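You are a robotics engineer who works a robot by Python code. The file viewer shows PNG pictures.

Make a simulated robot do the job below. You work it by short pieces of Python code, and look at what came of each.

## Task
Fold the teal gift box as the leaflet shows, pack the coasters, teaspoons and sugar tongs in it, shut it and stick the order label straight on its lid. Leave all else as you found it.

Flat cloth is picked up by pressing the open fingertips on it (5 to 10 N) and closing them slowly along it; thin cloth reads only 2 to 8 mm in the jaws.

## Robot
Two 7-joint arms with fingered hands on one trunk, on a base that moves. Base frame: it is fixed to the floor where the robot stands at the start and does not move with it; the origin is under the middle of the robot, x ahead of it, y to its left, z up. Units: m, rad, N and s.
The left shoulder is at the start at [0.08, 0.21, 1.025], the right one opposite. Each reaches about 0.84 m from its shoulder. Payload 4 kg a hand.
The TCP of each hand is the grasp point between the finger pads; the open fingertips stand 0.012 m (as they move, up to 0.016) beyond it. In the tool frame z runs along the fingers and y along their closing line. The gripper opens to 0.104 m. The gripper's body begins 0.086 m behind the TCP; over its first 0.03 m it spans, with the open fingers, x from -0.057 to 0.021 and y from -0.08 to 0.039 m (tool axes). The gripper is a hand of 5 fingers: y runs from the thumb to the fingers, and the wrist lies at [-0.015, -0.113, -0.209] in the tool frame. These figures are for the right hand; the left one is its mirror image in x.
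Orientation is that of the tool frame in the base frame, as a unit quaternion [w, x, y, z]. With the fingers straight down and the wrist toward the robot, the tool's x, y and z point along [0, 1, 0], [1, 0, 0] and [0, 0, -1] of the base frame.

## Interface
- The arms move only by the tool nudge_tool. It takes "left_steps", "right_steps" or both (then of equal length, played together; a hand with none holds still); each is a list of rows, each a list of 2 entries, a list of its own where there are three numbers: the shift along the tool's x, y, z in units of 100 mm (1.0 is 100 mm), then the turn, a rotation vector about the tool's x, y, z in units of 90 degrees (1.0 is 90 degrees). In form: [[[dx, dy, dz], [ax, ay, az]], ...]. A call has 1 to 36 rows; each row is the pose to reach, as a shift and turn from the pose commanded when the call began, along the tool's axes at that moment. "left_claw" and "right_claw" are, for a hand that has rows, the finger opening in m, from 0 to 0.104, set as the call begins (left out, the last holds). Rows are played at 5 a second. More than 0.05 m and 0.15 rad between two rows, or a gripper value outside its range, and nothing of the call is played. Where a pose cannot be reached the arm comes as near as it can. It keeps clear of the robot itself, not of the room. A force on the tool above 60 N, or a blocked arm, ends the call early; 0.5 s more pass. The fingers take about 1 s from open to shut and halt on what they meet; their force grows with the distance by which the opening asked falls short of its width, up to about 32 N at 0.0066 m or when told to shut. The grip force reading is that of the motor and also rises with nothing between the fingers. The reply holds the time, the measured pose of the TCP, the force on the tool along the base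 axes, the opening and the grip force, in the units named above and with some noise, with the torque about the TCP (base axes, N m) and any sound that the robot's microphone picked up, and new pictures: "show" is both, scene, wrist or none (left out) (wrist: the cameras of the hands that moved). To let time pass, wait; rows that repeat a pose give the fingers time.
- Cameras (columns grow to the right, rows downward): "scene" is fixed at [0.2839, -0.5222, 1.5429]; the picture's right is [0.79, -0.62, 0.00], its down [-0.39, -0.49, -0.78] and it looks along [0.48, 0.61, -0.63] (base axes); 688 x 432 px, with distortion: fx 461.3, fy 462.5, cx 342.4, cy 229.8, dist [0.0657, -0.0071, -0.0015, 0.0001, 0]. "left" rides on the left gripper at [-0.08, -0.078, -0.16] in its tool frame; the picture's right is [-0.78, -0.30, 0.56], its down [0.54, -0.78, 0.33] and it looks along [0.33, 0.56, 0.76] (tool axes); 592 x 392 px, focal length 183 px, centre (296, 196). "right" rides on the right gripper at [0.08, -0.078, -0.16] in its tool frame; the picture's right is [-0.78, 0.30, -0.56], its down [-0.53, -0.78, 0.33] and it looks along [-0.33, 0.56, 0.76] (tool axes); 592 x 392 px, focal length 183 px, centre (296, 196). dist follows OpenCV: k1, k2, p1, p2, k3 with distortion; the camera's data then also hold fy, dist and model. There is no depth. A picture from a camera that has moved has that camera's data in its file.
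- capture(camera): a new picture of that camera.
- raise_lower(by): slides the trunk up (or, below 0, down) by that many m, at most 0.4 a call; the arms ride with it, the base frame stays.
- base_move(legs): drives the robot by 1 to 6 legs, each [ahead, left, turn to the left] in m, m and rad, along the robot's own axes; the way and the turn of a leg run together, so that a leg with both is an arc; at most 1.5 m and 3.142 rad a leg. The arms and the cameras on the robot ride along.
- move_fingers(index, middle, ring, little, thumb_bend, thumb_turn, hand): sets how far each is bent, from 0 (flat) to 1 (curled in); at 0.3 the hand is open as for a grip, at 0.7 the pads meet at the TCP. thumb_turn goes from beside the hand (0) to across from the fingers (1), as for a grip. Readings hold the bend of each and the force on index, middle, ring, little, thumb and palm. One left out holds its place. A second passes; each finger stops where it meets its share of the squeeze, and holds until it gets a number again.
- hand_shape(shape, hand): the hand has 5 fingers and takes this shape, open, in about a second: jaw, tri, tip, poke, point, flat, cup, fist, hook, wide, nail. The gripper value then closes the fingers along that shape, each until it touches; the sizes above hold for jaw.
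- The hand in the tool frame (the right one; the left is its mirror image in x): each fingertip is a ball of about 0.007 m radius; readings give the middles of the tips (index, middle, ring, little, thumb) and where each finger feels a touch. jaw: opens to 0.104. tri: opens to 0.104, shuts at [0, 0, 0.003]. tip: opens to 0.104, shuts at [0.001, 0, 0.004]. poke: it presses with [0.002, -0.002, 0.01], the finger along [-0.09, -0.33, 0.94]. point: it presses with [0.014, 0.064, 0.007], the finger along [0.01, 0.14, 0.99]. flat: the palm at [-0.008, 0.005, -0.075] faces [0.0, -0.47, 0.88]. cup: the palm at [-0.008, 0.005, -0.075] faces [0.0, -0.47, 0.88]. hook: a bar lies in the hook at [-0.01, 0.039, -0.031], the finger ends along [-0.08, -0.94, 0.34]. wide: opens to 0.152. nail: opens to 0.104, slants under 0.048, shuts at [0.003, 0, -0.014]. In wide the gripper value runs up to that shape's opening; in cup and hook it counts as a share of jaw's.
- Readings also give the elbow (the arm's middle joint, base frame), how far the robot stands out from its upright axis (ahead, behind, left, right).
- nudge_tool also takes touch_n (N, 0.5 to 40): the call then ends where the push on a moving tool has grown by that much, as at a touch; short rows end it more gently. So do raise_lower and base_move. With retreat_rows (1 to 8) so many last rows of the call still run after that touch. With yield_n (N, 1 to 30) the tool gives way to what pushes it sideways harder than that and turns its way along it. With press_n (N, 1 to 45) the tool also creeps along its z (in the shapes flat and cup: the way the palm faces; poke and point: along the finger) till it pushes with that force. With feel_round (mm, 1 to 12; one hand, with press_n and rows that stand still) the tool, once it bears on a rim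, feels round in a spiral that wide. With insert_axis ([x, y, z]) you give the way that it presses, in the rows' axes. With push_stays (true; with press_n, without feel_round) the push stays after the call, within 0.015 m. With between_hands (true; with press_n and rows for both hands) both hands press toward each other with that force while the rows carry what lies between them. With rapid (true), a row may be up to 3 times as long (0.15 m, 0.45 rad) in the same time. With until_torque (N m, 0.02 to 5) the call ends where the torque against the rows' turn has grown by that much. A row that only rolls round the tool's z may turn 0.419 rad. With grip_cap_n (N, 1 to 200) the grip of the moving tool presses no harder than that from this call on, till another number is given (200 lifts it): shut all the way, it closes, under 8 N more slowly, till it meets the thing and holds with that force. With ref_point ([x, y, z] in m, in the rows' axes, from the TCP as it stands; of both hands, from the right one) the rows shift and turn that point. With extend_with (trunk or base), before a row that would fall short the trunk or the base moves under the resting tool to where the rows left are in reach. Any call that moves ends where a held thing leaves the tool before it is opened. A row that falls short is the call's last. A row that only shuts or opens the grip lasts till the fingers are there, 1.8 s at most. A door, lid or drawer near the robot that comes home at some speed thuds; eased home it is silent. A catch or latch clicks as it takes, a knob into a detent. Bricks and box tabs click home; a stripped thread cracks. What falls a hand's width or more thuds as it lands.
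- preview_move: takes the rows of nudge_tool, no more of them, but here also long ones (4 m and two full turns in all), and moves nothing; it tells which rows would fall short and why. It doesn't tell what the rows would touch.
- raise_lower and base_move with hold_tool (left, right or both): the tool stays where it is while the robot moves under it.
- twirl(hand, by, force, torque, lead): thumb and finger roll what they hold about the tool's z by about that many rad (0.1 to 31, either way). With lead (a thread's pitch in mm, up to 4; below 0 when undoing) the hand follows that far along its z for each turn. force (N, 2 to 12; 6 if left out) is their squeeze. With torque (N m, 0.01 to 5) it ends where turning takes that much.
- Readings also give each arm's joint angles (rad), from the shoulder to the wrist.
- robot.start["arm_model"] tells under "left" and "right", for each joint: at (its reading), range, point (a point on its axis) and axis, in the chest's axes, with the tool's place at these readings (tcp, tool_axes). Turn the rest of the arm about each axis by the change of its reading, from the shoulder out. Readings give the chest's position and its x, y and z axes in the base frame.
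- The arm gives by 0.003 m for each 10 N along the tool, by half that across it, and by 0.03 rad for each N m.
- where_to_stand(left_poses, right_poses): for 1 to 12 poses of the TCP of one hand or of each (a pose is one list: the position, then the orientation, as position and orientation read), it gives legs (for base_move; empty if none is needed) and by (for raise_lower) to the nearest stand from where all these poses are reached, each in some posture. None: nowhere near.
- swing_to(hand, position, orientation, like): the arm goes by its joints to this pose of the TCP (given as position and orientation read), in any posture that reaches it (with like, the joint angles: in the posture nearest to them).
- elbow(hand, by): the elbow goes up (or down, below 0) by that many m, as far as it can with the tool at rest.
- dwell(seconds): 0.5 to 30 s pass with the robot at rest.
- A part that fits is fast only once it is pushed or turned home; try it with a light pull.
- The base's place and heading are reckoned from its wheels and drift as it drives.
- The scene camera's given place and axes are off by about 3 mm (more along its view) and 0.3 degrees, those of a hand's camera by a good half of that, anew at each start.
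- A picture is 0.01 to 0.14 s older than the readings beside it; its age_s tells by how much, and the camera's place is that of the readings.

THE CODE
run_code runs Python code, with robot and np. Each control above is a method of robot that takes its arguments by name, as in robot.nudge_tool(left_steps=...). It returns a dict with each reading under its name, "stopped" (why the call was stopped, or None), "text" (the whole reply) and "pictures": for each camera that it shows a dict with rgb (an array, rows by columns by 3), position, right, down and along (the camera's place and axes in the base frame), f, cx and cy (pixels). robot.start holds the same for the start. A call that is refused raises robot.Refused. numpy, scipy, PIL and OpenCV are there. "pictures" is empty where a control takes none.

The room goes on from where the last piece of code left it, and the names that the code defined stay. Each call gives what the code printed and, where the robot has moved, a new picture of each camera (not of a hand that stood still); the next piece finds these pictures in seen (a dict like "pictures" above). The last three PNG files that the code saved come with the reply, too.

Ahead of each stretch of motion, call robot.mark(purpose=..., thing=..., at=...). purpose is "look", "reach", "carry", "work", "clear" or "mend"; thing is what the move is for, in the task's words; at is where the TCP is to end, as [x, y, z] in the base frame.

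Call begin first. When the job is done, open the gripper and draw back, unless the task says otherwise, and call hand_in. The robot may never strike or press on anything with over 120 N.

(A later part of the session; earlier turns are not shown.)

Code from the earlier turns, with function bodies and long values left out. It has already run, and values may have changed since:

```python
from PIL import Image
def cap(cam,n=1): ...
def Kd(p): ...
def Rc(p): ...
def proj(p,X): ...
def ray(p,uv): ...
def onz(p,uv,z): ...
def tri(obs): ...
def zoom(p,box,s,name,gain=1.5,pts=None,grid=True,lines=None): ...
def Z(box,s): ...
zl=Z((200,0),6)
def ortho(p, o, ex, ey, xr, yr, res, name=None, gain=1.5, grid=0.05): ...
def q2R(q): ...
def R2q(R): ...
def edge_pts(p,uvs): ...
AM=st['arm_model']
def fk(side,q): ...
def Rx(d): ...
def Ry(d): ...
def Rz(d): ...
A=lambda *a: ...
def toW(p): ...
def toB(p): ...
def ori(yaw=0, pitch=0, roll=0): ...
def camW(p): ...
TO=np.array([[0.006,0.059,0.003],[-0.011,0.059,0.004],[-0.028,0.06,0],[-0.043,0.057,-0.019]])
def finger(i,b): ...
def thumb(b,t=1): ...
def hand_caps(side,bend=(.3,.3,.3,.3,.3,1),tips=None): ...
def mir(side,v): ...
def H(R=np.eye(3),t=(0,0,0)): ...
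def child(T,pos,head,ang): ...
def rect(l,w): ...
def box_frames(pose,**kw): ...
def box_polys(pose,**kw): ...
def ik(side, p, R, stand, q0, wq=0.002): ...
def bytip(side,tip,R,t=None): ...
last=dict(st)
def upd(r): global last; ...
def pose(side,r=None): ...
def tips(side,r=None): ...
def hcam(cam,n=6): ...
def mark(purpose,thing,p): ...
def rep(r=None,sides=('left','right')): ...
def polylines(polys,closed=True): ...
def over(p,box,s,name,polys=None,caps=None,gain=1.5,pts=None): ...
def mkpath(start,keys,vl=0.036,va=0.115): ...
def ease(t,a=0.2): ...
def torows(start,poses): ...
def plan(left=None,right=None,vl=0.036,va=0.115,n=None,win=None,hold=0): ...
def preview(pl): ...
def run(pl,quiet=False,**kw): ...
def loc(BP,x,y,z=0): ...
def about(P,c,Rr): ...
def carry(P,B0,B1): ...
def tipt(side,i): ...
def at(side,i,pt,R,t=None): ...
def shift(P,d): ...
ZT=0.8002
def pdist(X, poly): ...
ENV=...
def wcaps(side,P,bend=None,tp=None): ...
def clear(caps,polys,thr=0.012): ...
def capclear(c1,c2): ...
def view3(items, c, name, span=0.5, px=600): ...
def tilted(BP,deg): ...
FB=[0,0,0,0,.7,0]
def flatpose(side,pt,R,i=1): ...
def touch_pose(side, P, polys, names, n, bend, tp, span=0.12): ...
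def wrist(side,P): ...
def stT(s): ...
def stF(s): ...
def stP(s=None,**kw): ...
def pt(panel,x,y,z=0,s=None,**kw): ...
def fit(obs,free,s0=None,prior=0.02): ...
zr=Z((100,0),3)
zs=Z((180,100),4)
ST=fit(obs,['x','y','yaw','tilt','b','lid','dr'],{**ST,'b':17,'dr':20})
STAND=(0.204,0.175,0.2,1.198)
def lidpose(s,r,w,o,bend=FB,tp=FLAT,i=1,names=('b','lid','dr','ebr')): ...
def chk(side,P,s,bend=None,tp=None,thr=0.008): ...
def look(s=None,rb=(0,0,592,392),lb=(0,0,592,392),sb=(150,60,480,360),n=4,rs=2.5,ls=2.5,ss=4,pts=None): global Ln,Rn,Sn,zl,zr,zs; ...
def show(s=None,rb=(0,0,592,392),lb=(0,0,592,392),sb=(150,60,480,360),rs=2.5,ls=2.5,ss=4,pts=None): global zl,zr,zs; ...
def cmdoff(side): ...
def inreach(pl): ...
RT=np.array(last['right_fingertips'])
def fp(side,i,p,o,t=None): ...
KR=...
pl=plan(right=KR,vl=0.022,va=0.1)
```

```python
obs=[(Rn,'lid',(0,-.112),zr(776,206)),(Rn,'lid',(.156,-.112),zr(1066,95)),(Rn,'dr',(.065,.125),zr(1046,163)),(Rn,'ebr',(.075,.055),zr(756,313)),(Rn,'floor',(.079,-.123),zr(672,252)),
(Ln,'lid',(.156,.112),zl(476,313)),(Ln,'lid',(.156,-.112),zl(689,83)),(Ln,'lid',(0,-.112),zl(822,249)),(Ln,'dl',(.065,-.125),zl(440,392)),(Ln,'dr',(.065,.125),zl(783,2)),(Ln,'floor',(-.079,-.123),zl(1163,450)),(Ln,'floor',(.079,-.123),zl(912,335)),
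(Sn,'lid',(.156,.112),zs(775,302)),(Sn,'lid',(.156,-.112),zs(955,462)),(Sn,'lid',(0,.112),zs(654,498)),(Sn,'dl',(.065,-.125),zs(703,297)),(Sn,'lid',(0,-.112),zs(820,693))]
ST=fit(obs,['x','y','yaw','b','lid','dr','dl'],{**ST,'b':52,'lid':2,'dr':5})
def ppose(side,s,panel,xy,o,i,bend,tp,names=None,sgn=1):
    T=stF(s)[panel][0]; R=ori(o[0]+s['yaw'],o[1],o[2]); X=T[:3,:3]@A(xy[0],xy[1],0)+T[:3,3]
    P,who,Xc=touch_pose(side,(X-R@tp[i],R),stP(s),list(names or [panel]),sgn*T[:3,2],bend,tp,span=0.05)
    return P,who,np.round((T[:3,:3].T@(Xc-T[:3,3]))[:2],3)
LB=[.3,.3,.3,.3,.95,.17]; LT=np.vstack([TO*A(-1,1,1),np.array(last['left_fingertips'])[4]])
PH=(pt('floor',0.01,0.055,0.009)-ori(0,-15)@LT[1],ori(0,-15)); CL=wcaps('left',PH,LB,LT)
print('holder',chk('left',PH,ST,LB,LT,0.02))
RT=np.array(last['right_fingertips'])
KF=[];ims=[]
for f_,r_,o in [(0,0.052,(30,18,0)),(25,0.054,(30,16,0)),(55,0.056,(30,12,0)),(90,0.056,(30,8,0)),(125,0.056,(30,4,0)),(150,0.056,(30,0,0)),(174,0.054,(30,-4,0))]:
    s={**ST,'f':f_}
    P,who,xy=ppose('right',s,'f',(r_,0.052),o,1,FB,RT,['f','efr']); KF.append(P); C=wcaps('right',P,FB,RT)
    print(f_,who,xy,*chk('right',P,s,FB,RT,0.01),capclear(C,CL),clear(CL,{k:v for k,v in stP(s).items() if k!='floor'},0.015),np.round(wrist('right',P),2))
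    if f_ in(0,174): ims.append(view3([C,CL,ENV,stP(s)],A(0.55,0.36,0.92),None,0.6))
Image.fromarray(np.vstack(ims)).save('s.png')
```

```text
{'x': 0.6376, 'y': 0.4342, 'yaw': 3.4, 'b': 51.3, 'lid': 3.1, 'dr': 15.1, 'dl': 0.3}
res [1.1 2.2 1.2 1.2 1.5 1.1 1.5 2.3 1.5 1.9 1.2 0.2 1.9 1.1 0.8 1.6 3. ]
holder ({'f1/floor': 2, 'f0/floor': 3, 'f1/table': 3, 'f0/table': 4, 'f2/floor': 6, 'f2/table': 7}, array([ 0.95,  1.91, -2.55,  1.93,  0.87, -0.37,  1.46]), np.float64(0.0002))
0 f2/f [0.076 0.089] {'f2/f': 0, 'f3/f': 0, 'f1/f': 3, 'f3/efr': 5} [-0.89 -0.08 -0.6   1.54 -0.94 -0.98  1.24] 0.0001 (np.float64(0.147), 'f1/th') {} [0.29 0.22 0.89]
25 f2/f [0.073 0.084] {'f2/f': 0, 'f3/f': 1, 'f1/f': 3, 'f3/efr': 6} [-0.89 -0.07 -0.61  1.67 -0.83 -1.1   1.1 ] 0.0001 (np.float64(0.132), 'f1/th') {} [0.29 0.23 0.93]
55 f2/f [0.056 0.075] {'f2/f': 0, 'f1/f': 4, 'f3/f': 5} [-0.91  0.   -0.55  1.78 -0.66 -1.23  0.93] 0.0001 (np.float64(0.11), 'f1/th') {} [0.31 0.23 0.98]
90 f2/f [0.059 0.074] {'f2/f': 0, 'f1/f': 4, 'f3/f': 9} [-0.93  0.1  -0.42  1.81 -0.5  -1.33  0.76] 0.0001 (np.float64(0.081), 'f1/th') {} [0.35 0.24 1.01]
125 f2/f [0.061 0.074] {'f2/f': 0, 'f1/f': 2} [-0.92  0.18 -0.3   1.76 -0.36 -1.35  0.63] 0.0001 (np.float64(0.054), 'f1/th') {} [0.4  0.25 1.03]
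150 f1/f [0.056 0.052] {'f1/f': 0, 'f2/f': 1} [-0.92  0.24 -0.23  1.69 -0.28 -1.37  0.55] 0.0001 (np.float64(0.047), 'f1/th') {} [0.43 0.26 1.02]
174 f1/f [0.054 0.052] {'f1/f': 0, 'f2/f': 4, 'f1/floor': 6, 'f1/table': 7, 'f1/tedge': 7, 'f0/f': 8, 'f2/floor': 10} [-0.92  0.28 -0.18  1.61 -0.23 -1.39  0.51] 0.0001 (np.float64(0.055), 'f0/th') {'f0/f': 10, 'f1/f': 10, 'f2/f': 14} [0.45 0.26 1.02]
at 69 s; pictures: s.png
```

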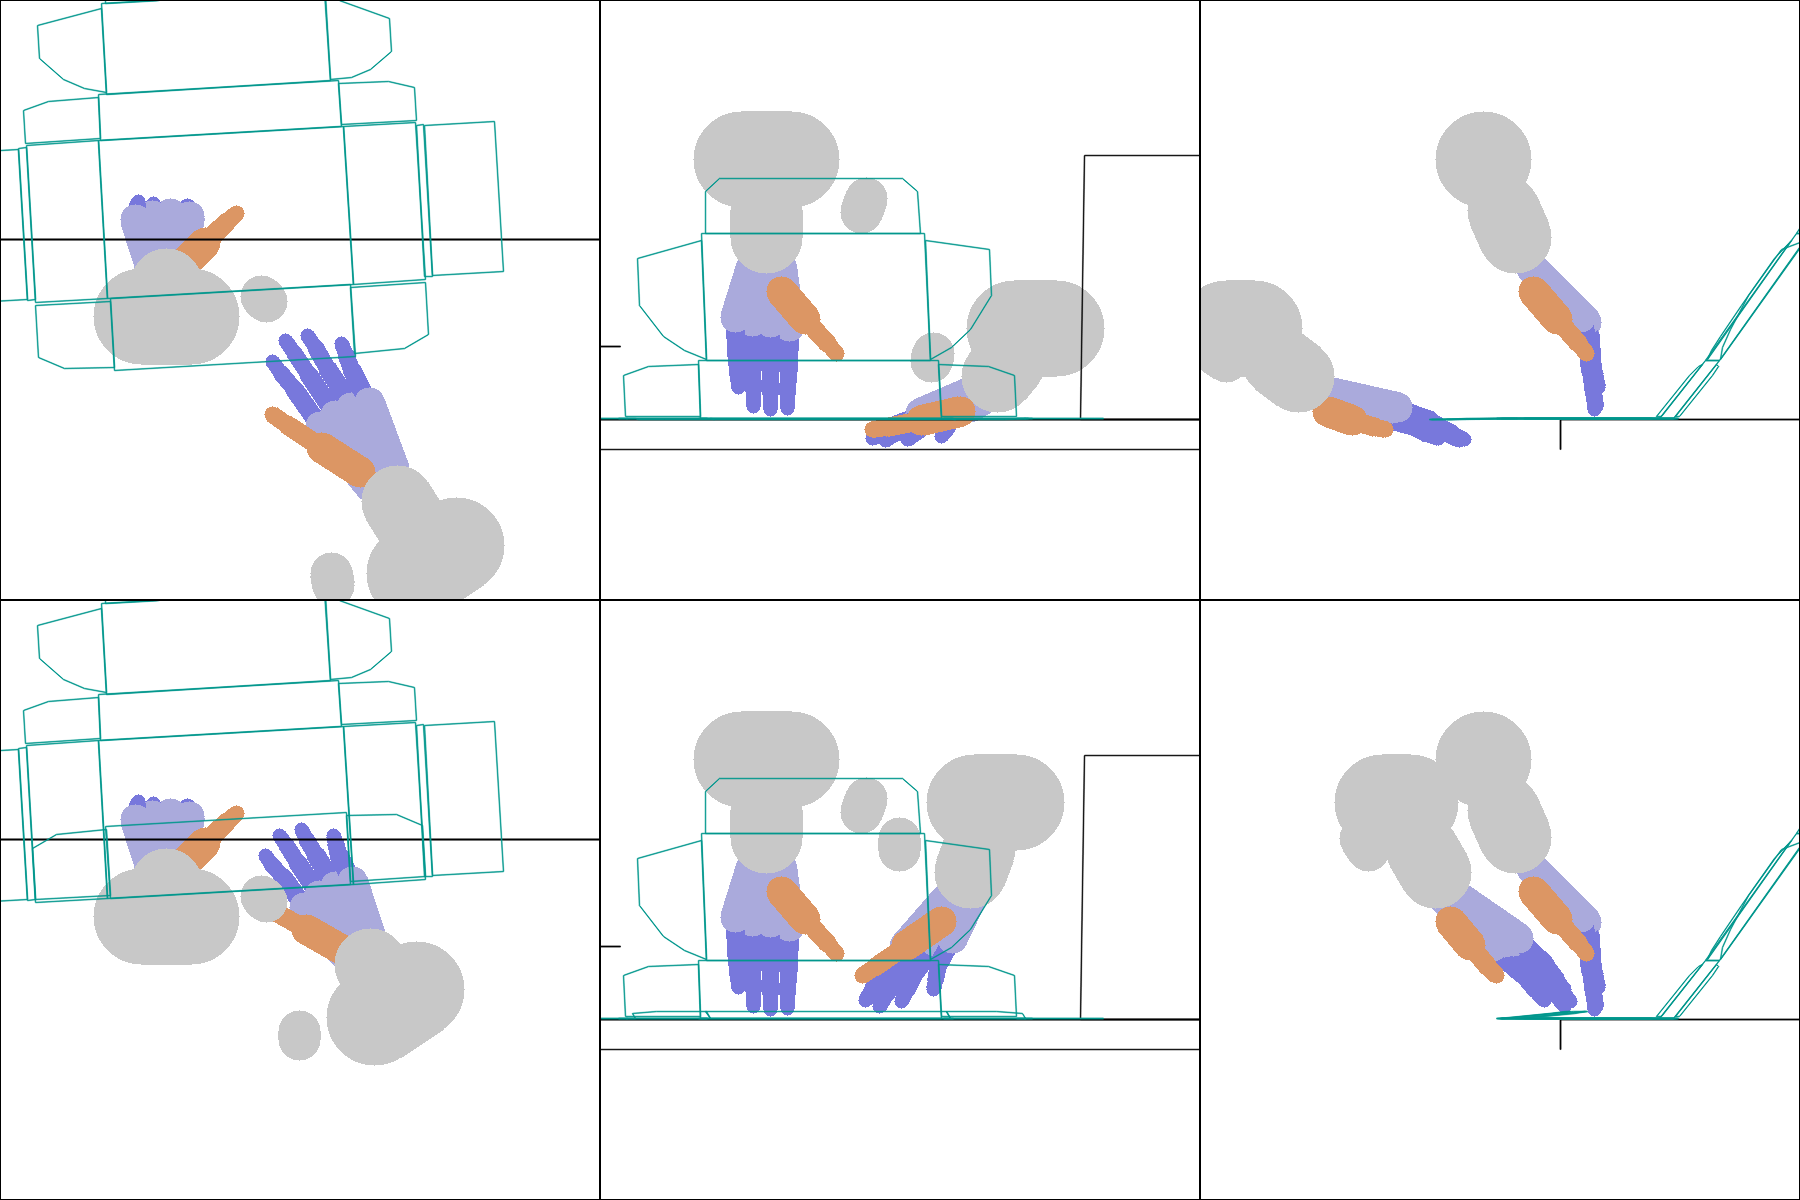

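```python
print(ST)
print(PH)
for k in KF: print(k)
look(ST)
```

```text
{'f': 0, 'b': np.float64(51.304853559584835), 'lid': np.float64(3.053664796284785), 'tuck': 3, 'efl': 0, 'efr': 0, 'ebl': 0, 'ebr': 0, 'dl': np.float64(0.257330623872783), 'dr': np.float64(15.127904850841087), 'ol': 0, 'sl': 0, 'il': 0, 'orr': 0, 'sr': 0, 'ir': 0, 'x': np.float64(0.63761903679524), 'y': np.float64(0.43417766701899774), 'yaw': np.float64(3.375769844769618), 'tilt': np.float64(0.11145726910842149), 'roll': 0.0, 'dz': 0.0}
(array([0.5884, 0.4787, 0.8294]), array([[ 0.    ,  0.9659, -0.2588],
       [ 1.    ,  0.    ,  0.    ],
       [ 0.    , -0.2588, -0.9659]]))
(array([0.4258, 0.3316, 0.7277]), array([[-0.5501,  0.7942,  0.2581],
       [ 0.8351,  0.5232,  0.17  ],
       [ 0.    ,  0.309 , -0.9511]]))
(array([0.4223, 0.3305, 0.7647]), array([[-0.5501,  0.8027,  0.2302],
       [ 0.8351,  0.5288,  0.1516],
       [ 0.    ,  0.2756, -0.9613]]))
(array([0.4322, 0.3295, 0.799 ]), array([[-0.5501,  0.8168,  0.1736],
       [ 0.8351,  0.5381,  0.1144],
       [ 0.    ,  0.2079, -0.9781]]))
(array([0.4604, 0.3299, 0.8226]), array([[-0.5501,  0.827 ,  0.1162],
       [ 0.8351,  0.5448,  0.0766],
       [ 0.    ,  0.1392, -0.9903]]))
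(array([0.4946, 0.3308, 0.8247]), array([[-0.5501,  0.833 ,  0.0583],
       [ 0.8351,  0.5488,  0.0384],
       [ 0.    ,  0.0698, -0.9976]]))
(array([0.5131, 0.3311, 0.8153]), array([[-0.5501,  0.8351,  0.    ],
       [ 0.8351,  0.5501,  0.    ],
       [ 0.    ,  0.    , -1.    ]]))
(array([0.5201, 0.3309, 0.8012]), array([[-0.5501,  0.833 , -0.0583],
       [ 0.8351,  0.5488, -0.0384],
       [ 0.    , -0.0698, -0.9976]]))
at 69 s; pictures: r.png, l.png, s.png
```

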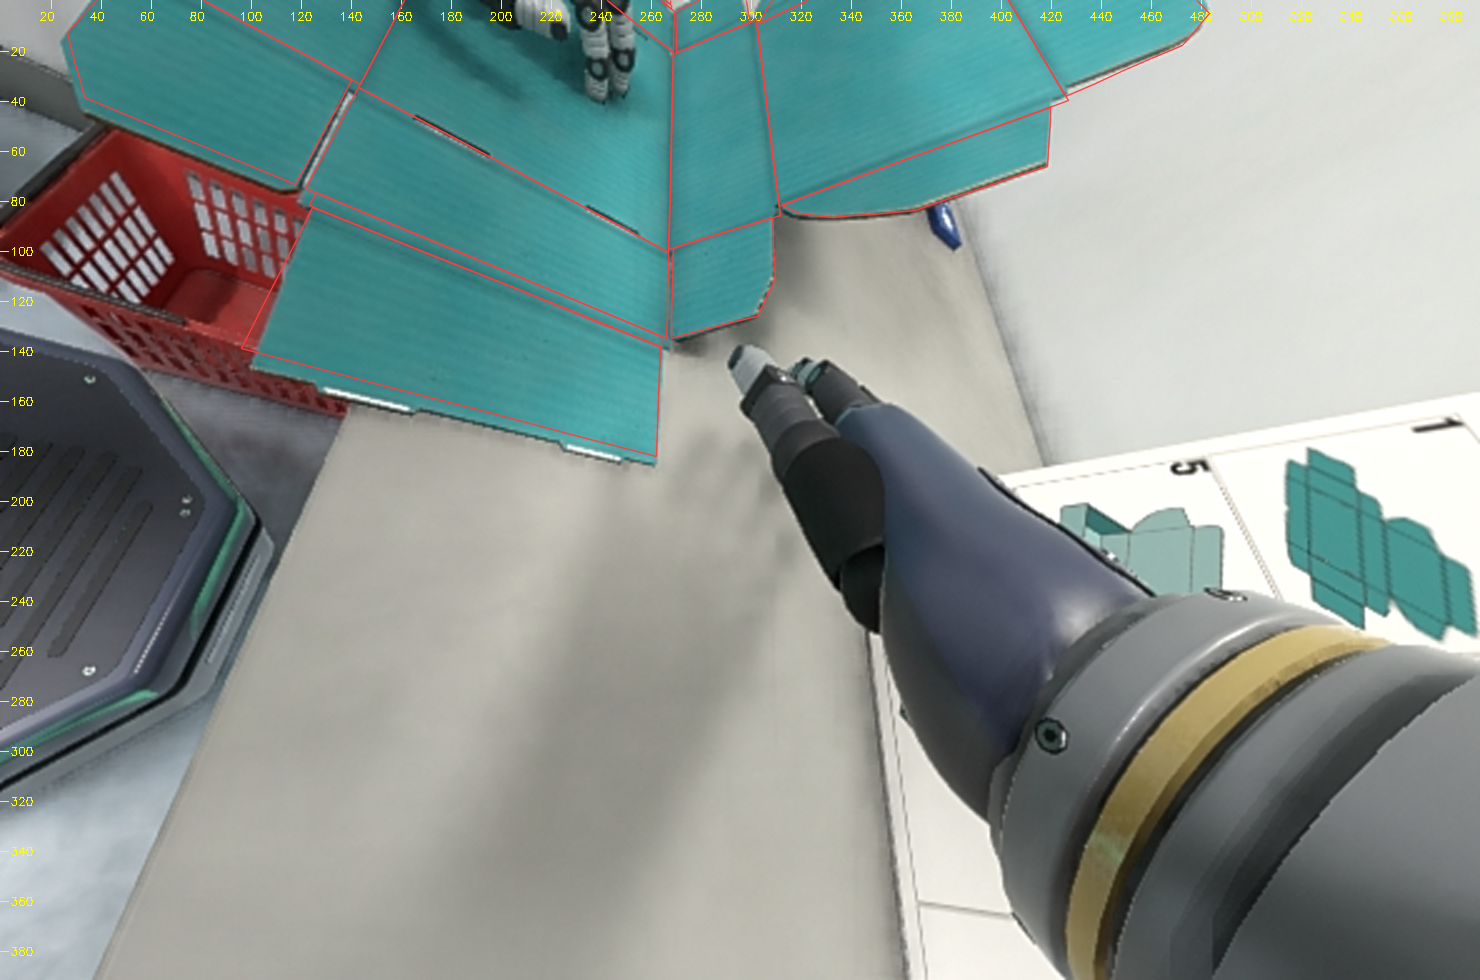

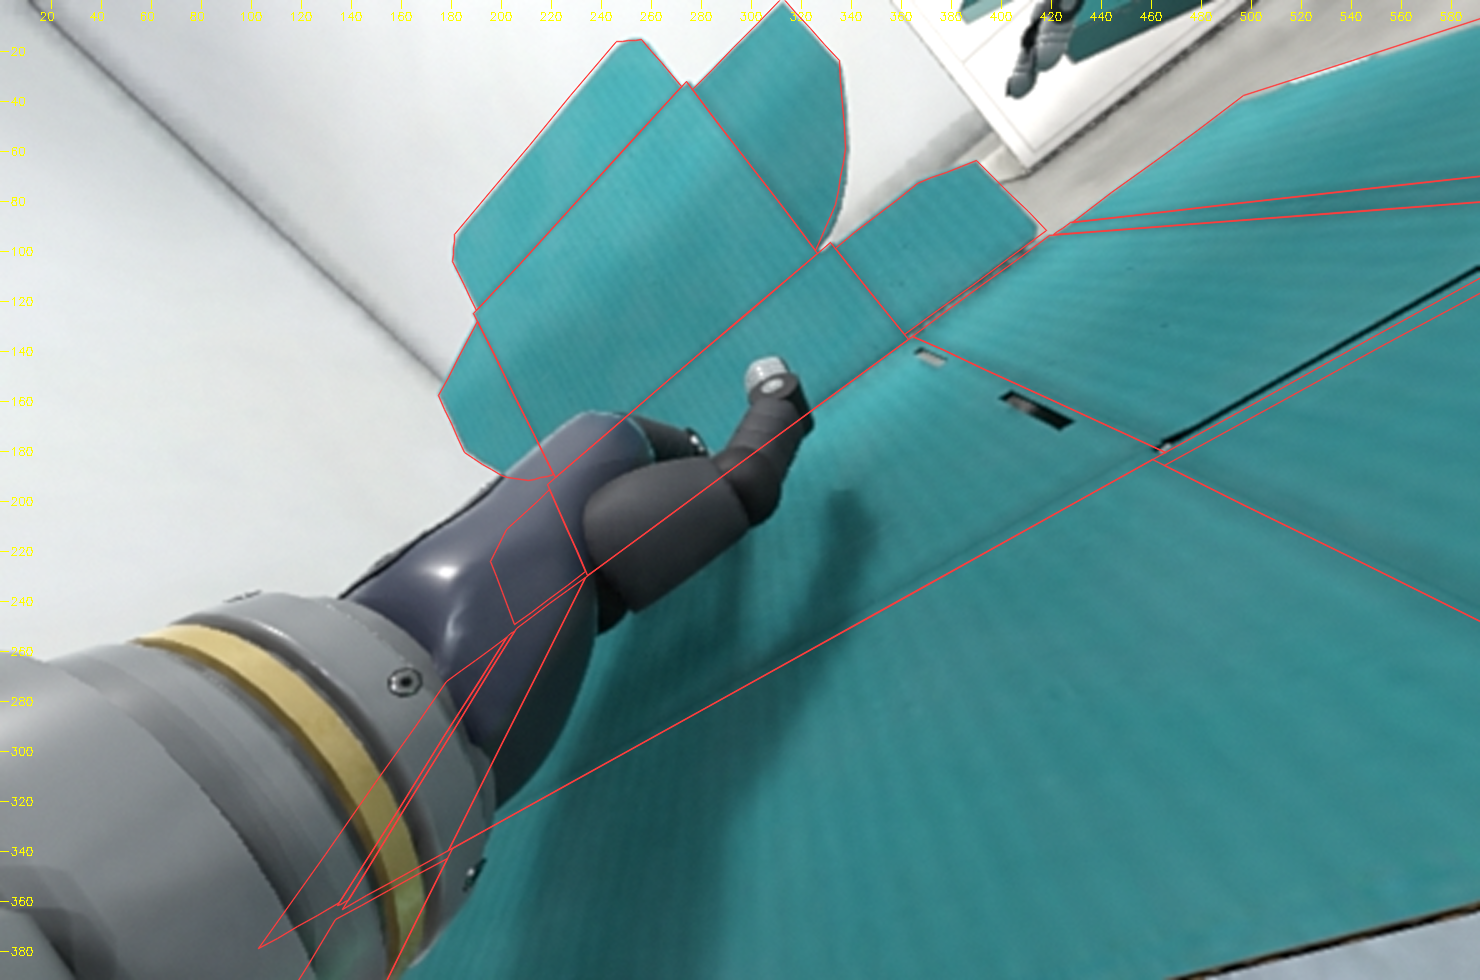

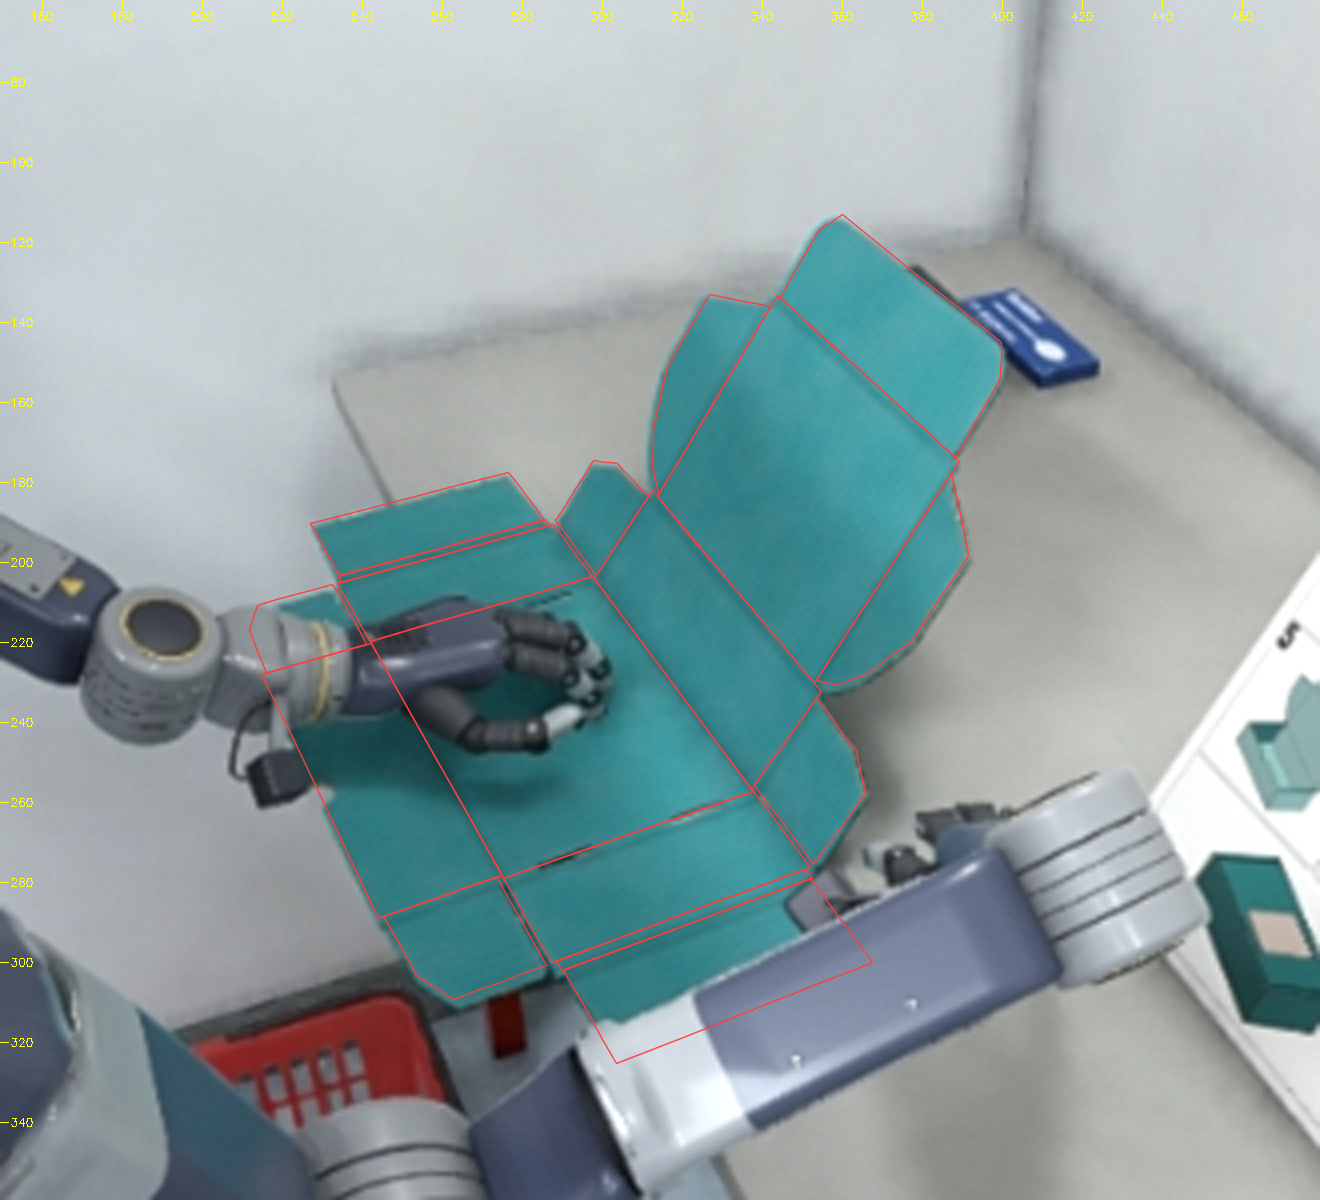

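```python
print(np.round(AM['left']['range'],2)); print(np.round(AM['right']['range'],2)); print(STAND)
LT=np.array(last['left_fingertips']); LB=list(last['left_bend'])
def lidstate(b,r):
    Mb=np.clip(0.3*(b-51)/82,0,0.33); dl=np.degrees(Mb*max(r-0.074,0)/r/1.07); dt=np.degrees(Mb*max(r-0.23,0)/r/1.0)
    return {**ST,'b':b,'lid':3+dl,'tuck':3+dt}
def pushpose(b,r,u,o):
    s=lidstate(b,r); pn,rr=('tuck',r-0.23) if r>0.23 else ('lid',r-0.074)
    P,who,xy=ppose('left',s,pn,(rr,u),o,1,LB,LT,names=['b','lid','tuck'],sgn=1)
    return P,who,xy,s
for stand in [STAND,(0.144,0.175,0,1.198),(0.144,0.175,0,1.30),(0.104,0.175,0,1.30)]:
  print('stand',stand)
  q=np.array(last['left_joint angles'])
  for b,r,o in [(51,0.285,(-20,-10,0)),(70,0.275,(-25,0,0)),(90,0.27,(-30,5,0)),(110,0.255,(-40,0,0)),(130,0.21,(-50,-5,0)),(150,0.15,(-50,-5,0)),(172,0.10,(-45,0,0))]:
    P,who,xy,s=pushpose(b,r,-0.04,o)
    q,e,pts=ik('left',P[0],P[1],stand,q)
    w=wrist('left',P)
    print(b,who,xy,np.round(P[0],3),'wr',np.round(w,2),'d',round(np.linalg.norm(w-A(stand[0]+.08,stand[1]+.21,stand[3])),2),np.round(q,2),round(e,4))
```

```text
[[-1.87  1.87]
 [-1.15  2.16]
 [-2.57  2.57]
 [ 0.03  2.57]
 [-2.86  2.86]
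 [-2.01  2.01]
 [-3.    3.  ]]
[[-1.87  1.87]
 [-1.15  2.16]
 [-2.57  2.57]
 [ 0.03  2.57]
 [-2.86  2.86]
 [-2.01  2.01]
 [-3.    3.  ]]
(0.204, 0.175, 0.2, 1.198)
stand (0.204, 0.175, 0.2, 1.198)
51 f0/tuck [ 0.07  -0.054] [0.865 0.413 1.027] wr [0.8  0.45 1.25] d 0.52 [ 0.52  1.47 -1.11  0.9   1.19 -1.39  0.  ] 0.0001
70 f0/tuck [ 0.069 -0.051] [0.771 0.413 1.066] wr [0.67 0.47 1.28] d 0.4 [ 0.86  1.35 -1.03  1.52  1.2  -1.44  0.13] 0.0
90 f0/tuck [ 0.058 -0.049] [0.66  0.411 1.076] wr [0.55 0.48 1.27] d 0.29 [ 1.14  1.22 -0.97  1.98  1.3  -1.52  0.16] 0.0
110 f0/tuck [ 0.039 -0.046] [0.568 0.414 1.044] wr [0.49 0.49 1.25] d 0.24 [ 1.36  1.1  -1.    2.19  1.46 -1.64  0.  ] 0.0
130 f0/lid [ 0.155 -0.043] [0.53  0.419 0.964] wr [0.48 0.5  1.18] d 0.22 [ 1.58  0.91 -1.3   2.24  1.34 -1.62 -0.32] 0.0
150 f0/lid [ 0.097 -0.043] [0.543 0.42  0.882] wr [0.49 0.5  1.1 ] d 0.25 [ 1.74  0.78 -1.64  2.13  1.12 -1.43 -0.51] 0.0
172 f1/lid [ 0.026 -0.04 ] [0.574 0.418 0.825] wr [0.5  0.5  1.03] d 0.3 [ 1.84  0.67 -1.8   1.97  1.02 -1.2  -0.61] 0.0
stand (0.144, 0.175, 0, 1.198)
51 f0/tuck [ 0.07  -0.054] [0.865 0.413 1.027] wr [0.8  0.45 1.25] d 0.58 [ 0.26  1.54 -0.9   0.38  1.04 -1.32 -0.25] 0.0002
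70 f0/tuck [ 0.069 -0.051] [0.771 0.413 1.066] wr [0.67 0.47 1.28] d 0.46 [ 0.65  1.31 -0.85  1.24  1.04 -1.48 -0.03] 0.0
90 f0/tuck [ 0.058 -0.049] [0.66  0.411 1.076] wr [0.55 0.48 1.27] d 0.35 [ 0.9   1.14 -0.81  1.76  1.12 -1.6   0.03] 0.0
110 f0/tuck [ 0.039 -0.046] [0.568 0.414 1.044] wr [0.49 0.49 1.25] d 0.29 [ 1.09  1.01 -0.84  2.    1.26 -1.75 -0.08] 0.0
130 f0/lid [ 0.155 -0.043] [0.53  0.419 0.964] wr [0.48 0.5  1.18] d 0.28 [ 1.26  0.79 -1.05  2.04  1.18 -1.75 -0.37] 0.0
150 f0/lid [ 0.097 -0.043] [0.543 0.42  0.882] wr [0.49 0.5  1.1 ] d 0.3 [ 1.38  0.6  -1.25  1.94  0.99 -1.59 -0.58] 0.0
172 f1/lid [ 0.026 -0.04 ] [0.574 0.418 0.825] wr [0.5  0.5  1.03] d 0.34 [ 1.45  0.45 -1.33  1.79  0.88 -1.38 -0.71] 0.0
stand (0.144, 0.175, 0, 1.3)
51 f0/tuck [ 0.07  -0.054] [0.865 0.413 1.027] wr [0.8  0.45 1.25] d 0.58 [ 0.27  1.37 -0.96  0.39  1.05 -1.15 -0.27] 0.0003
70 f0/tuck [ 0.069 -0.051] [0.771 0.413 1.066] wr [0.67 0.47 1.28] d 0.46 [ 0.71  1.12 -0.98  1.27  0.97 -1.28 -0.07] 0.0
90 f0/tuck [ 0.058 -0.049] [0.66  0.411 1.076] wr [0.55 0.48 1.27] d 0.34 [ 1.03  0.9  -1.04  1.79  0.98 -1.39 -0.08] 0.0
110 f0/tuck [ 0.039 -0.046] [0.568 0.414 1.044] wr [0.49 0.49 1.25] d 0.29 [ 1.3   0.76 -1.17  2.    1.06 -1.53 -0.28] 0.0
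130 f0/lid [ 0.155 -0.043] [0.53  0.419 0.964] wr [0.48 0.5  1.18] d 0.3 [ 1.53  0.63 -1.45  1.95  1.   -1.48 -0.58] 0.0
150 f0/lid [ 0.097 -0.043] [0.543 0.42  0.882] wr [0.49 0.5  1.1 ] d 0.35 [ 1.61  0.53 -1.62  1.75  0.91 -1.29 -0.75] 0.0
172 f1/lid [ 0.026 -0.04 ] [0.574 0.418 0.825] wr [0.5  0.5  1.03] d 0.4 [ 1.6   0.44 -1.61  1.54  0.92 -1.07 -0.87] 0.0
stand (0.104, 0.175, 0, 1.3)
51 f0/tuck [ 0.07  -0.054] [0.865 0.413 1.027] wr [0.8  0.45 1.25] d 0.62 [ 0.12  1.47 -0.69  0.05  0.88 -1.04 -0.43] 0.018
70 f0/tuck [ 0.069 -0.051] [0.771 0.413 1.066] wr [0.67 0.47 1.28] d 0.5 [ 0.51  1.1  -0.72  1.06  0.82 -1.31 -0.22] 0.0
90 f0/tuck [ 0.058 -0.049] [0.66  0.411 1.076] wr [0.55 0.48 1.27] d 0.38 [ 0.78  0.82 -0.74  1.63  0.83 -1.48 -0.22] 0.0
110 f0/tuck [ 0.039 -0.046] [0.568 0.414 1.044] wr [0.49 0.49 1.25] d 0.32 [ 0.97  0.64 -0.81  1.86  0.89 -1.66 -0.4 ] 0.0
130 f0/lid [ 0.155 -0.043] [0.53  0.419 0.964] wr [0.48 0.5  1.18] d 0.33 [ 1.12  0.44 -0.93  1.82  0.81 -1.66 -0.73] 0.0
150 f0/lid [ 0.097 -0.043] [0.543 0.42  0.882] wr [0.49 0.5  1.1 ] d 0.38 [ 1.14  0.32 -0.98  1.62  0.72 -1.46 -0.91] 0.0
172 f1/lid [ 0.026 -0.04 ] [0.574 0.418 0.825] wr [0.5  0.5  1.03] d 0.43 [ 1.1   0.3  -0.96  1.41  0.77 -1.19 -0.99] 0.0
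at 69 s; pictures: none, as the robot has not moved
```

```python
def uloc(v,u,z=0,s=None):
    s=s or ST; return Rz(s['yaw'])@A(v,u,0)+A(s['x'],s['y'],ZT+z)
RTf=np.array(last['right_fingertips']); RB=list(last['right_bend'])
PRH=at('right',1,uloc(0.02,-0.238,0.002+0.007+0.004),ori(72,14,0),RTf[1])
print('R tips z',np.round((RTf@PRH[1].T+PRH[0])[:,2]-ZT,4),np.round(PRH[0],3),np.round(wrist('right',PRH),3))
for b in (51,90,130,160,177):
    print(b,chk('right',PRH,{**ST,'b':b},RB,RTf,thr=0.02))
def lk(v,z,o,u=-0.04): return at('left',0,uloc(v,u,z),ori(*o),LT[0])
def arc(phi,r): 
    c,s_=np.cos(np.radians(phi)),np.sin(np.radians(phi)); return 0.079+r*c+0.008*s_,0.001+r*s_-0.008*c
K0=lk(0.266,0.266,(-18,-8,0)); K1=lk(0.274,0.221,(-18,-10,0))
KP=[K1,lk(0.211,0.244,(-22,-4,0)),lk(0.148,0.265,(-26,0,0)),lk(*arc(92,0.27),(-30,2,0)),lk(*arc(110,0.262),(-38,0,0)),lk(*arc(128,0.235),(-46,-4,0)),lk(*arc(145,0.19),(-50,-5,0)),lk(*arc(162,0.14),(-48,-3,0)),lk(-0.021,0.017,(-45,0,0))]
def sofphi(P):
    # smallest wall angle at which the card clears the hand
    C=wcaps('left',P,LB,LT)
    for b in np.arange(45,180,1.0):
        t=(P[0]+P[1]@LT[0]); r=np.hypot(t[0]-uloc(.079,-.04)[0],t[2]-ZT)
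        s=lidstate(b,r); pl={k:v for k,v in stP(s).items() if k in('b','lid','tuck','dl','dr')}
        ang=np.degrees(np.arctan2(t[2]-ZT,t[0]-uloc(.079,-.04)[0]))
        if b+12>ang-8:
            c=clear(C,pl,0.0)
            if not c and (pt('lid',.156,0,s=s)[0]<t[0]+0.0 or b>140 or b<75): return b,clear(C,pl,0.02)
    return None
for P in KP: print(np.round(P[0],3),sofphi(P),capclear(wcaps('left',P,LB,LT),wcaps('right',PRH,RB,RTf)))
off,_=cmdoff('left'); print('off',off)
L0=pose('left')
KL=[shift(L0,(0,0,0.02)),lk(0.05,0.10,(-6,15,0),-0.02),lk(0.15,0.225,(-14,0,0)),lk(0.22,0.272,(-17,-6,0)),K0]
pl=plan(left=[shift(k,-off) for k in KL],right=[shift(PRH,(0.01,-0.01,0.012)),PRH],win={'right':(0,0.7)})
print(len(pl['left']),inreach(pl))
print([min(list(clear(wcaps('left',shift(P,off),LB,LT),stP(ST),0.1).values())+[99]) for P in pl['left']])
print([min(list(clear(wcaps('right',P,RB,RTf),{**stP(ST),**ENV},0.1).values())+[99]) for P in pl['right']])
preview({'left':[shift(k,-off) for k in KL+KP]})
```

```text
R tips z [0.0158 0.013  0.0148 0.0196 0.0278] [0.632 0.109 0.768] [ 0.596 -0.048  0.944]
51 ({'f1/ir': 5, 'f1/table': 6, 'f2/ir': 7, 'f0/ir': 8, 'f2/table': 8, 'f0/table': 9, 'f3/table': 13, 'f3/ir': 15, 'th/ir': 19}, array([-0.17,  0.12,  0.24,  1.53,  0.83, -1.44, -1.35]), np.float64(0.0))
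90 ({'f1/ir': 5, 'f1/table': 6, 'f2/ir': 7, 'f0/ir': 8, 'f2/table': 8, 'f0/table': 9, 'f3/table': 13, 'f3/ir': 15, 'th/ir': 19}, array([-0.17,  0.12,  0.24,  1.53,  0.83, -1.44, -1.35]), np.float64(0.0))
130 ({'f1/ir': 5, 'f1/table': 6, 'f2/ir': 7, 'f0/ir': 8, 'f2/table': 8, 'f0/table': 9, 'f3/table': 13, 'f3/ir': 15, 'th/ir': 19}, array([-0.17,  0.12,  0.24,  1.53,  0.83, -1.44, -1.35]), np.float64(0.0))
160 ({'f1/ir': 5, 'f1/table': 6, 'f2/ir': 7, 'f0/ir': 8, 'f2/table': 8, 'f0/table': 9, 'f3/table': 13, 'f3/ir': 15, 'th/ir': 19}, array([-0.17,  0.12,  0.24,  1.53,  0.83, -1.44, -1.35]), np.float64(0.0))
177 ({'f1/ir': 5, 'f1/table': 6, 'f2/ir': 7, 'f0/ir': 8, 'f2/table': 8, 'f0/table': 9, 'f3/table': 13, 'f3/ir': 15, 'th/ir': 19}, array([-0.17,  0.12,  0.24,  1.53,  0.83, -1.44, -1.35]), np.float64(0.0))
[0.879 0.428 1.032] (np.float64(48.0), {'f0/tuck': 2, 'f2/tuck': 15, 'f1/tuck': 17}) (np.float64(0.366), 'th/f2')
[0.816 0.427 1.051] (np.float64(45.0), {}) (np.float64(0.344), 'f0/f2')
[0.755 0.426 1.069] (np.float64(56.0), {}) (np.float64(0.331), 'f0/f1')
[0.686 0.424 1.074] (np.float64(71.0), {}) (np.float64(0.316), 'f0/f1')
[0.609 0.423 1.054] (np.float64(104.0), {'f0/tuck': 11}) (np.float64(0.294), 'f0/f0')
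[0.558 0.423 0.998] (np.float64(120.0), {'f0/tuck': 3, 'f0/lid': 4, 'th/tuck': 15, 'f1/lid': 17, 'f1/tuck': 19}) (np.float64(0.254), 'f1/f0')
[0.548 0.424 0.924] (np.float64(137.0), {'f0/lid': 2, 'f1/lid': 9, 'f2/lid': 18}) (np.float64(0.214), 'f1/f0')
[0.567 0.425 0.858] (np.float64(157.0), {'f0/lid': 2, 'f1/lid': 4, 'f2/lid': 11}) (np.float64(0.192), 'f1/f0')
[0.595 0.426 0.821] (np.float64(175.0), {'f1/lid': 1, 'f1/b': 2, 'f0/lid': 4, 'f2/lid': 6, 'f2/b': 6, 'f3/b': 19}) (np.float64(0.171), 'th/f0')
off [ 0.0009  0.0009 -0.0052]
left hand would fall short: row 7 (row 7: the arm would meet the robot's body; short by 0.036 m and 0.07 rad; another posture of the arm reaches the last pose; with extend_with the robot looks for a place from which the rows are in reach)
left 
15 False
[-2, 16, 40, 62, 66, 70, 70, 66, 60, 52, 43, 27, 20, 20, 21]
[50, 48, 47, 43, 37, 32, 26, 19, 11, 6, 5, 5, 5, 5, 5]
left hand would fall short: row 3 (row 3: the arm would meet the robot's body; short by 0.134 m and 0.244 rad; another posture of the arm reaches the last pose; with extend_with the robot looks for a place from which the rows are in reach)
left fingertips at the last pose, as now bent (base frame): [[0.698, 0.227, 0.818], [0.718, 0.226, 0.815], [0.726, 0.245, 0.821], [0.741, 0.251, 0.833], [0.654, 0.204, 0.871]]
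at 69 s; pictures: scene
```

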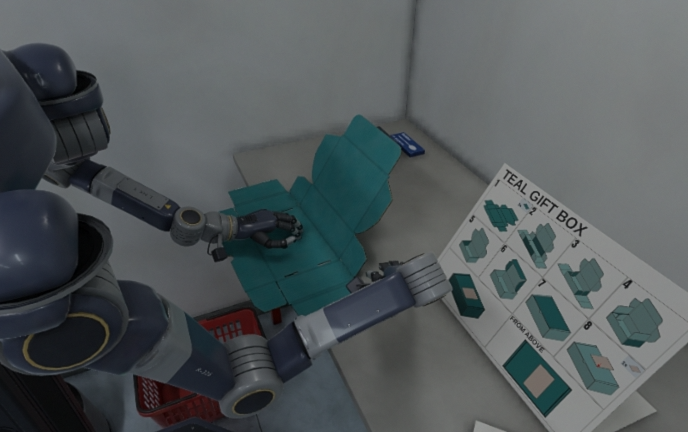

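```python
def pv(side,keys,o=None):
    o=A(0,0,0) if o is None else o
    r=robot.preview_move(**{side+'_steps':torows(pose(side),[shift(k,-o) for k in keys])}); return r['text'].split(side+' fingertips')[0].strip()
q=np.array(last['left_joint angles'])
for P in pl['left']:
    q,e,pts=ik('left',P[0],P[1],STAND,q); print(np.round(P[0],3),np.round(wrist('left',P),2),np.round(q,2),round(e,4))
for name,KL in {
 'a':[shift(L0,(0,0,0.02)),lk(0.07,0.10,(-6,30,0)),lk(0.16,0.225,(-14,25,0)),lk(0.23,0.272,(-17,10,0)),K0],
 'b':[shift(L0,(0,0,0.02)),lk(0.07,0.10,(-25,25,0)),lk(0.16,0.225,(-35,15,0)),lk(0.23,0.272,(-30,5,0)),K0],
 'c':[shift(L0,(0,0,0.02)),lk(0.07,0.10,(15,25,0)),lk(0.16,0.225,(15,15,0)),lk(0.23,0.272,(0,5,0)),K0],
 'd':[shift(L0,(0,0,0.02)),lk(0.07,0.10,(0,40,0)),lk(0.16,0.225,(0,40,0)),lk(0.23,0.272,(0,30,0)),lk(0.266,0.266,(0,20,0))],
 }.items(): print(name,pv('left',KL+KP,off))
```

```text
[0.626 0.427 0.794] [0.42 0.44 0.91] [ 1.85  0.9  -2.55  1.87 -1.07 -0.61  1.85] 0.0001
[0.625 0.426 0.812] [0.42 0.44 0.93] [ 1.83  0.94 -2.53  1.93 -1.   -0.63  1.8 ] 0.0
[0.628 0.426 0.839] [0.43 0.45 0.97] [ 1.67  1.1  -2.43  2.04 -0.66 -0.69  1.67] 0.0
[0.637 0.426 0.869] [0.46 0.45 1.02] [ 1.47  1.32 -2.3   2.12 -0.29 -0.73  1.62] 0.0
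[0.649 0.427 0.898] [0.49 0.46 1.07] [ 1.31  1.59 -2.2   2.14  0.07 -0.68  1.62] 0.0
[0.664 0.426 0.928] [0.51 0.46 1.11] [ 1.21  1.81 -2.14  2.11  0.33 -0.58  1.62] 0.0
[0.684 0.423 0.959] [0.54 0.46 1.15] [ 1.09  2.05 -2.16  2.04  0.59 -0.41  1.6 ] 0.0
[0.707 0.421 0.988] [0.58 0.46 1.19] [ 1.03  2.14 -2.11  1.93  1.17 -0.35  1.12] 0.0001
[0.733 0.418 1.016] [0.62 0.46 1.22] [ 1.04  2.07 -1.94  1.79  1.61 -0.53  0.63] 0.0
[0.758 0.418 1.041] [0.65 0.46 1.25] [ 0.98  2.03 -1.84  1.62  1.8  -0.71  0.4 ] 0.0
[0.786 0.42  1.068] [0.69 0.46 1.28] [ 0.9   2.01 -1.78  1.43  1.9  -0.86  0.24] 0.0
[0.817 0.423 1.085] [0.73 0.46 1.3 ] [ 0.78  1.97 -1.76  1.21  1.96 -1.    0.1 ] 0.0
[0.845 0.425 1.085] [0.77 0.47 1.31] [ 0.68  1.93 -1.77  1.02  1.98 -1.07  0.  ] 0.0
[0.863 0.427 1.082] [0.79 0.47 1.3 ] [ 0.6   1.89 -1.78  0.89  1.98 -1.11 -0.06] 0.0
[0.87  0.427 1.081] [0.8  0.47 1.3 ] [ 0.58  1.88 -1.78  0.84  1.98 -1.12 -0.08] 0.0
a left hand would fall short: row 3 (row 3: the arm would meet the robot's body; short by 0.028 m and 0.035 rad; another posture of the arm reaches the last pose; with extend_with the robot looks for a place from which the rows are in reach)
b left hand would fall short: row 3, 5, 7, 8, 9, 10, 11, 12, 13, 14 (row 3: the arm would meet the robot's body; short by 0.088 m and 0.14 rad; another posture of the arm reaches the last pose; with extend_with the robot looks for a place from which the rows are in reach)
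c every row is in reach
d every row is in reach
at 69 s; pictures: scene
```

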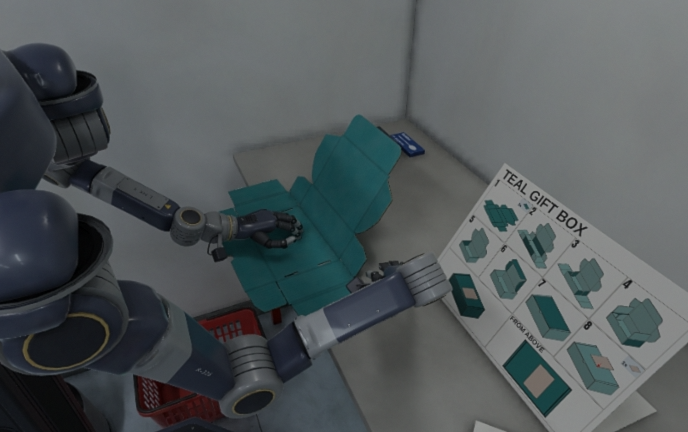

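```python
KL=[shift(L0,(0,0,0.02)),lk(0.065,0.10,(4,36,0),-0.02),lk(0.155,0.225,(4,32,0)),lk(0.225,0.272,(-4,14,0)),K0]
pl=plan(left=[shift(k,-off) for k in KL],right=[shift(PRH,(0.01,-0.01,0.012)),PRH],win={'right':(0,0.7)})
print([min(list(clear(wcaps('left',shift(P,off),LB,LT),stP(ST),0.1).values())+[99]) for P in pl['left']])
print(len(pl['left']),pv('left',pl['left']+[shift(k,-off) for k in KP+KP[::-1][1:7]]))
assert inreach(pl)
mark('reach','teal gift box: top edge of the lid',K0[0])
r=run(pl)
Rp=pose('right')
mark('work','teal gift box: hold the side flap down',Rp[0])
r=run({'right':[Rp]*6},press_n=20,push_stays=True,insert_axis=[float(x) for x in Rp[1].T@A(0,0,-1)])
print(np.round(tips('right'),4)); print(np.round(tips('left'),4))
look(ST)
```

```text
[-3, 12, 36, 59, 60, 62, 63, 62, 60, 50, 37, 28, 23, 23, 22, 22, 22, 21]
18 every row is in reach
t 73.2 stopped: None []
left p [0.8755 0.4282 1.0715] F [-0.9  0.2  0.3] ff [0.0, 0.0, 0.0, 0.0, 0.0, 0.1] bend [0.47, 0.35, 0.46, 0.45, 0.96, 0.19] w 0.06 q [ 0.56  1.74 -1.5   0.8   1.68 -1.26 -0.07]
right p [0.633  0.1075 0.7678] F [-0.1  0.6  0. ] ff [0.0, 0.0, 0.0, 0.0, 0.0, 0.1] bend [0.01, 0.0, 0.0, 0.02, 0.7, 0.0] w 0.0962 q [-0.23  0.13  0.3   1.54  0.82 -1.44 -1.35]
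["left joints allow a turn about the tool's z of: [0.524, -1.571]", "right joints allow a turn about the tool's z of: [2.967, -2.618]"]
 err left [ 5.9  1.2 -9.3] mm [-0.2  1.3 -0.3] rows 18
 err right [ 1.3 -1.  -0.5] mm [-0.4  0.5 -0.2] rows 18
t 74.9 stopped: None []
right p [0.6345 0.1095 0.7547] F [-2.4 -1.4 16.3] ff [4.0, 7.1, 3.9, 0.0, 0.1, 0.0] bend [0.0, 0.0, 0.0, 0.03, 0.7, 0.0] w 0.0004 q [-0.22  0.12  0.32  1.47  0.88 -1.4  -1.44]
["right joints allow a turn about the tool's z of: [4.538, -2.443]"]
 err right [  1.5   2.  -13.1] mm [ 2.7 -1.6  0.1] rows 6
[[0.6492 0.1946 0.8095]
 [0.675  0.2001 0.8092]
 [0.6916 0.1835 0.8101]
 [0.7038 0.1506 0.807 ]
 [0.6072 0.1604 0.8152]]
[[0.9062 0.4115 1.0618]
 [0.925  0.4241 1.0572]
 [0.9199 0.443  1.0648]
 [0.9277 0.4562 1.0766]
 [0.8979 0.3593 1.1139]]
at 75 s; pictures: scene, right, left, r.png, l.png, s.png
```

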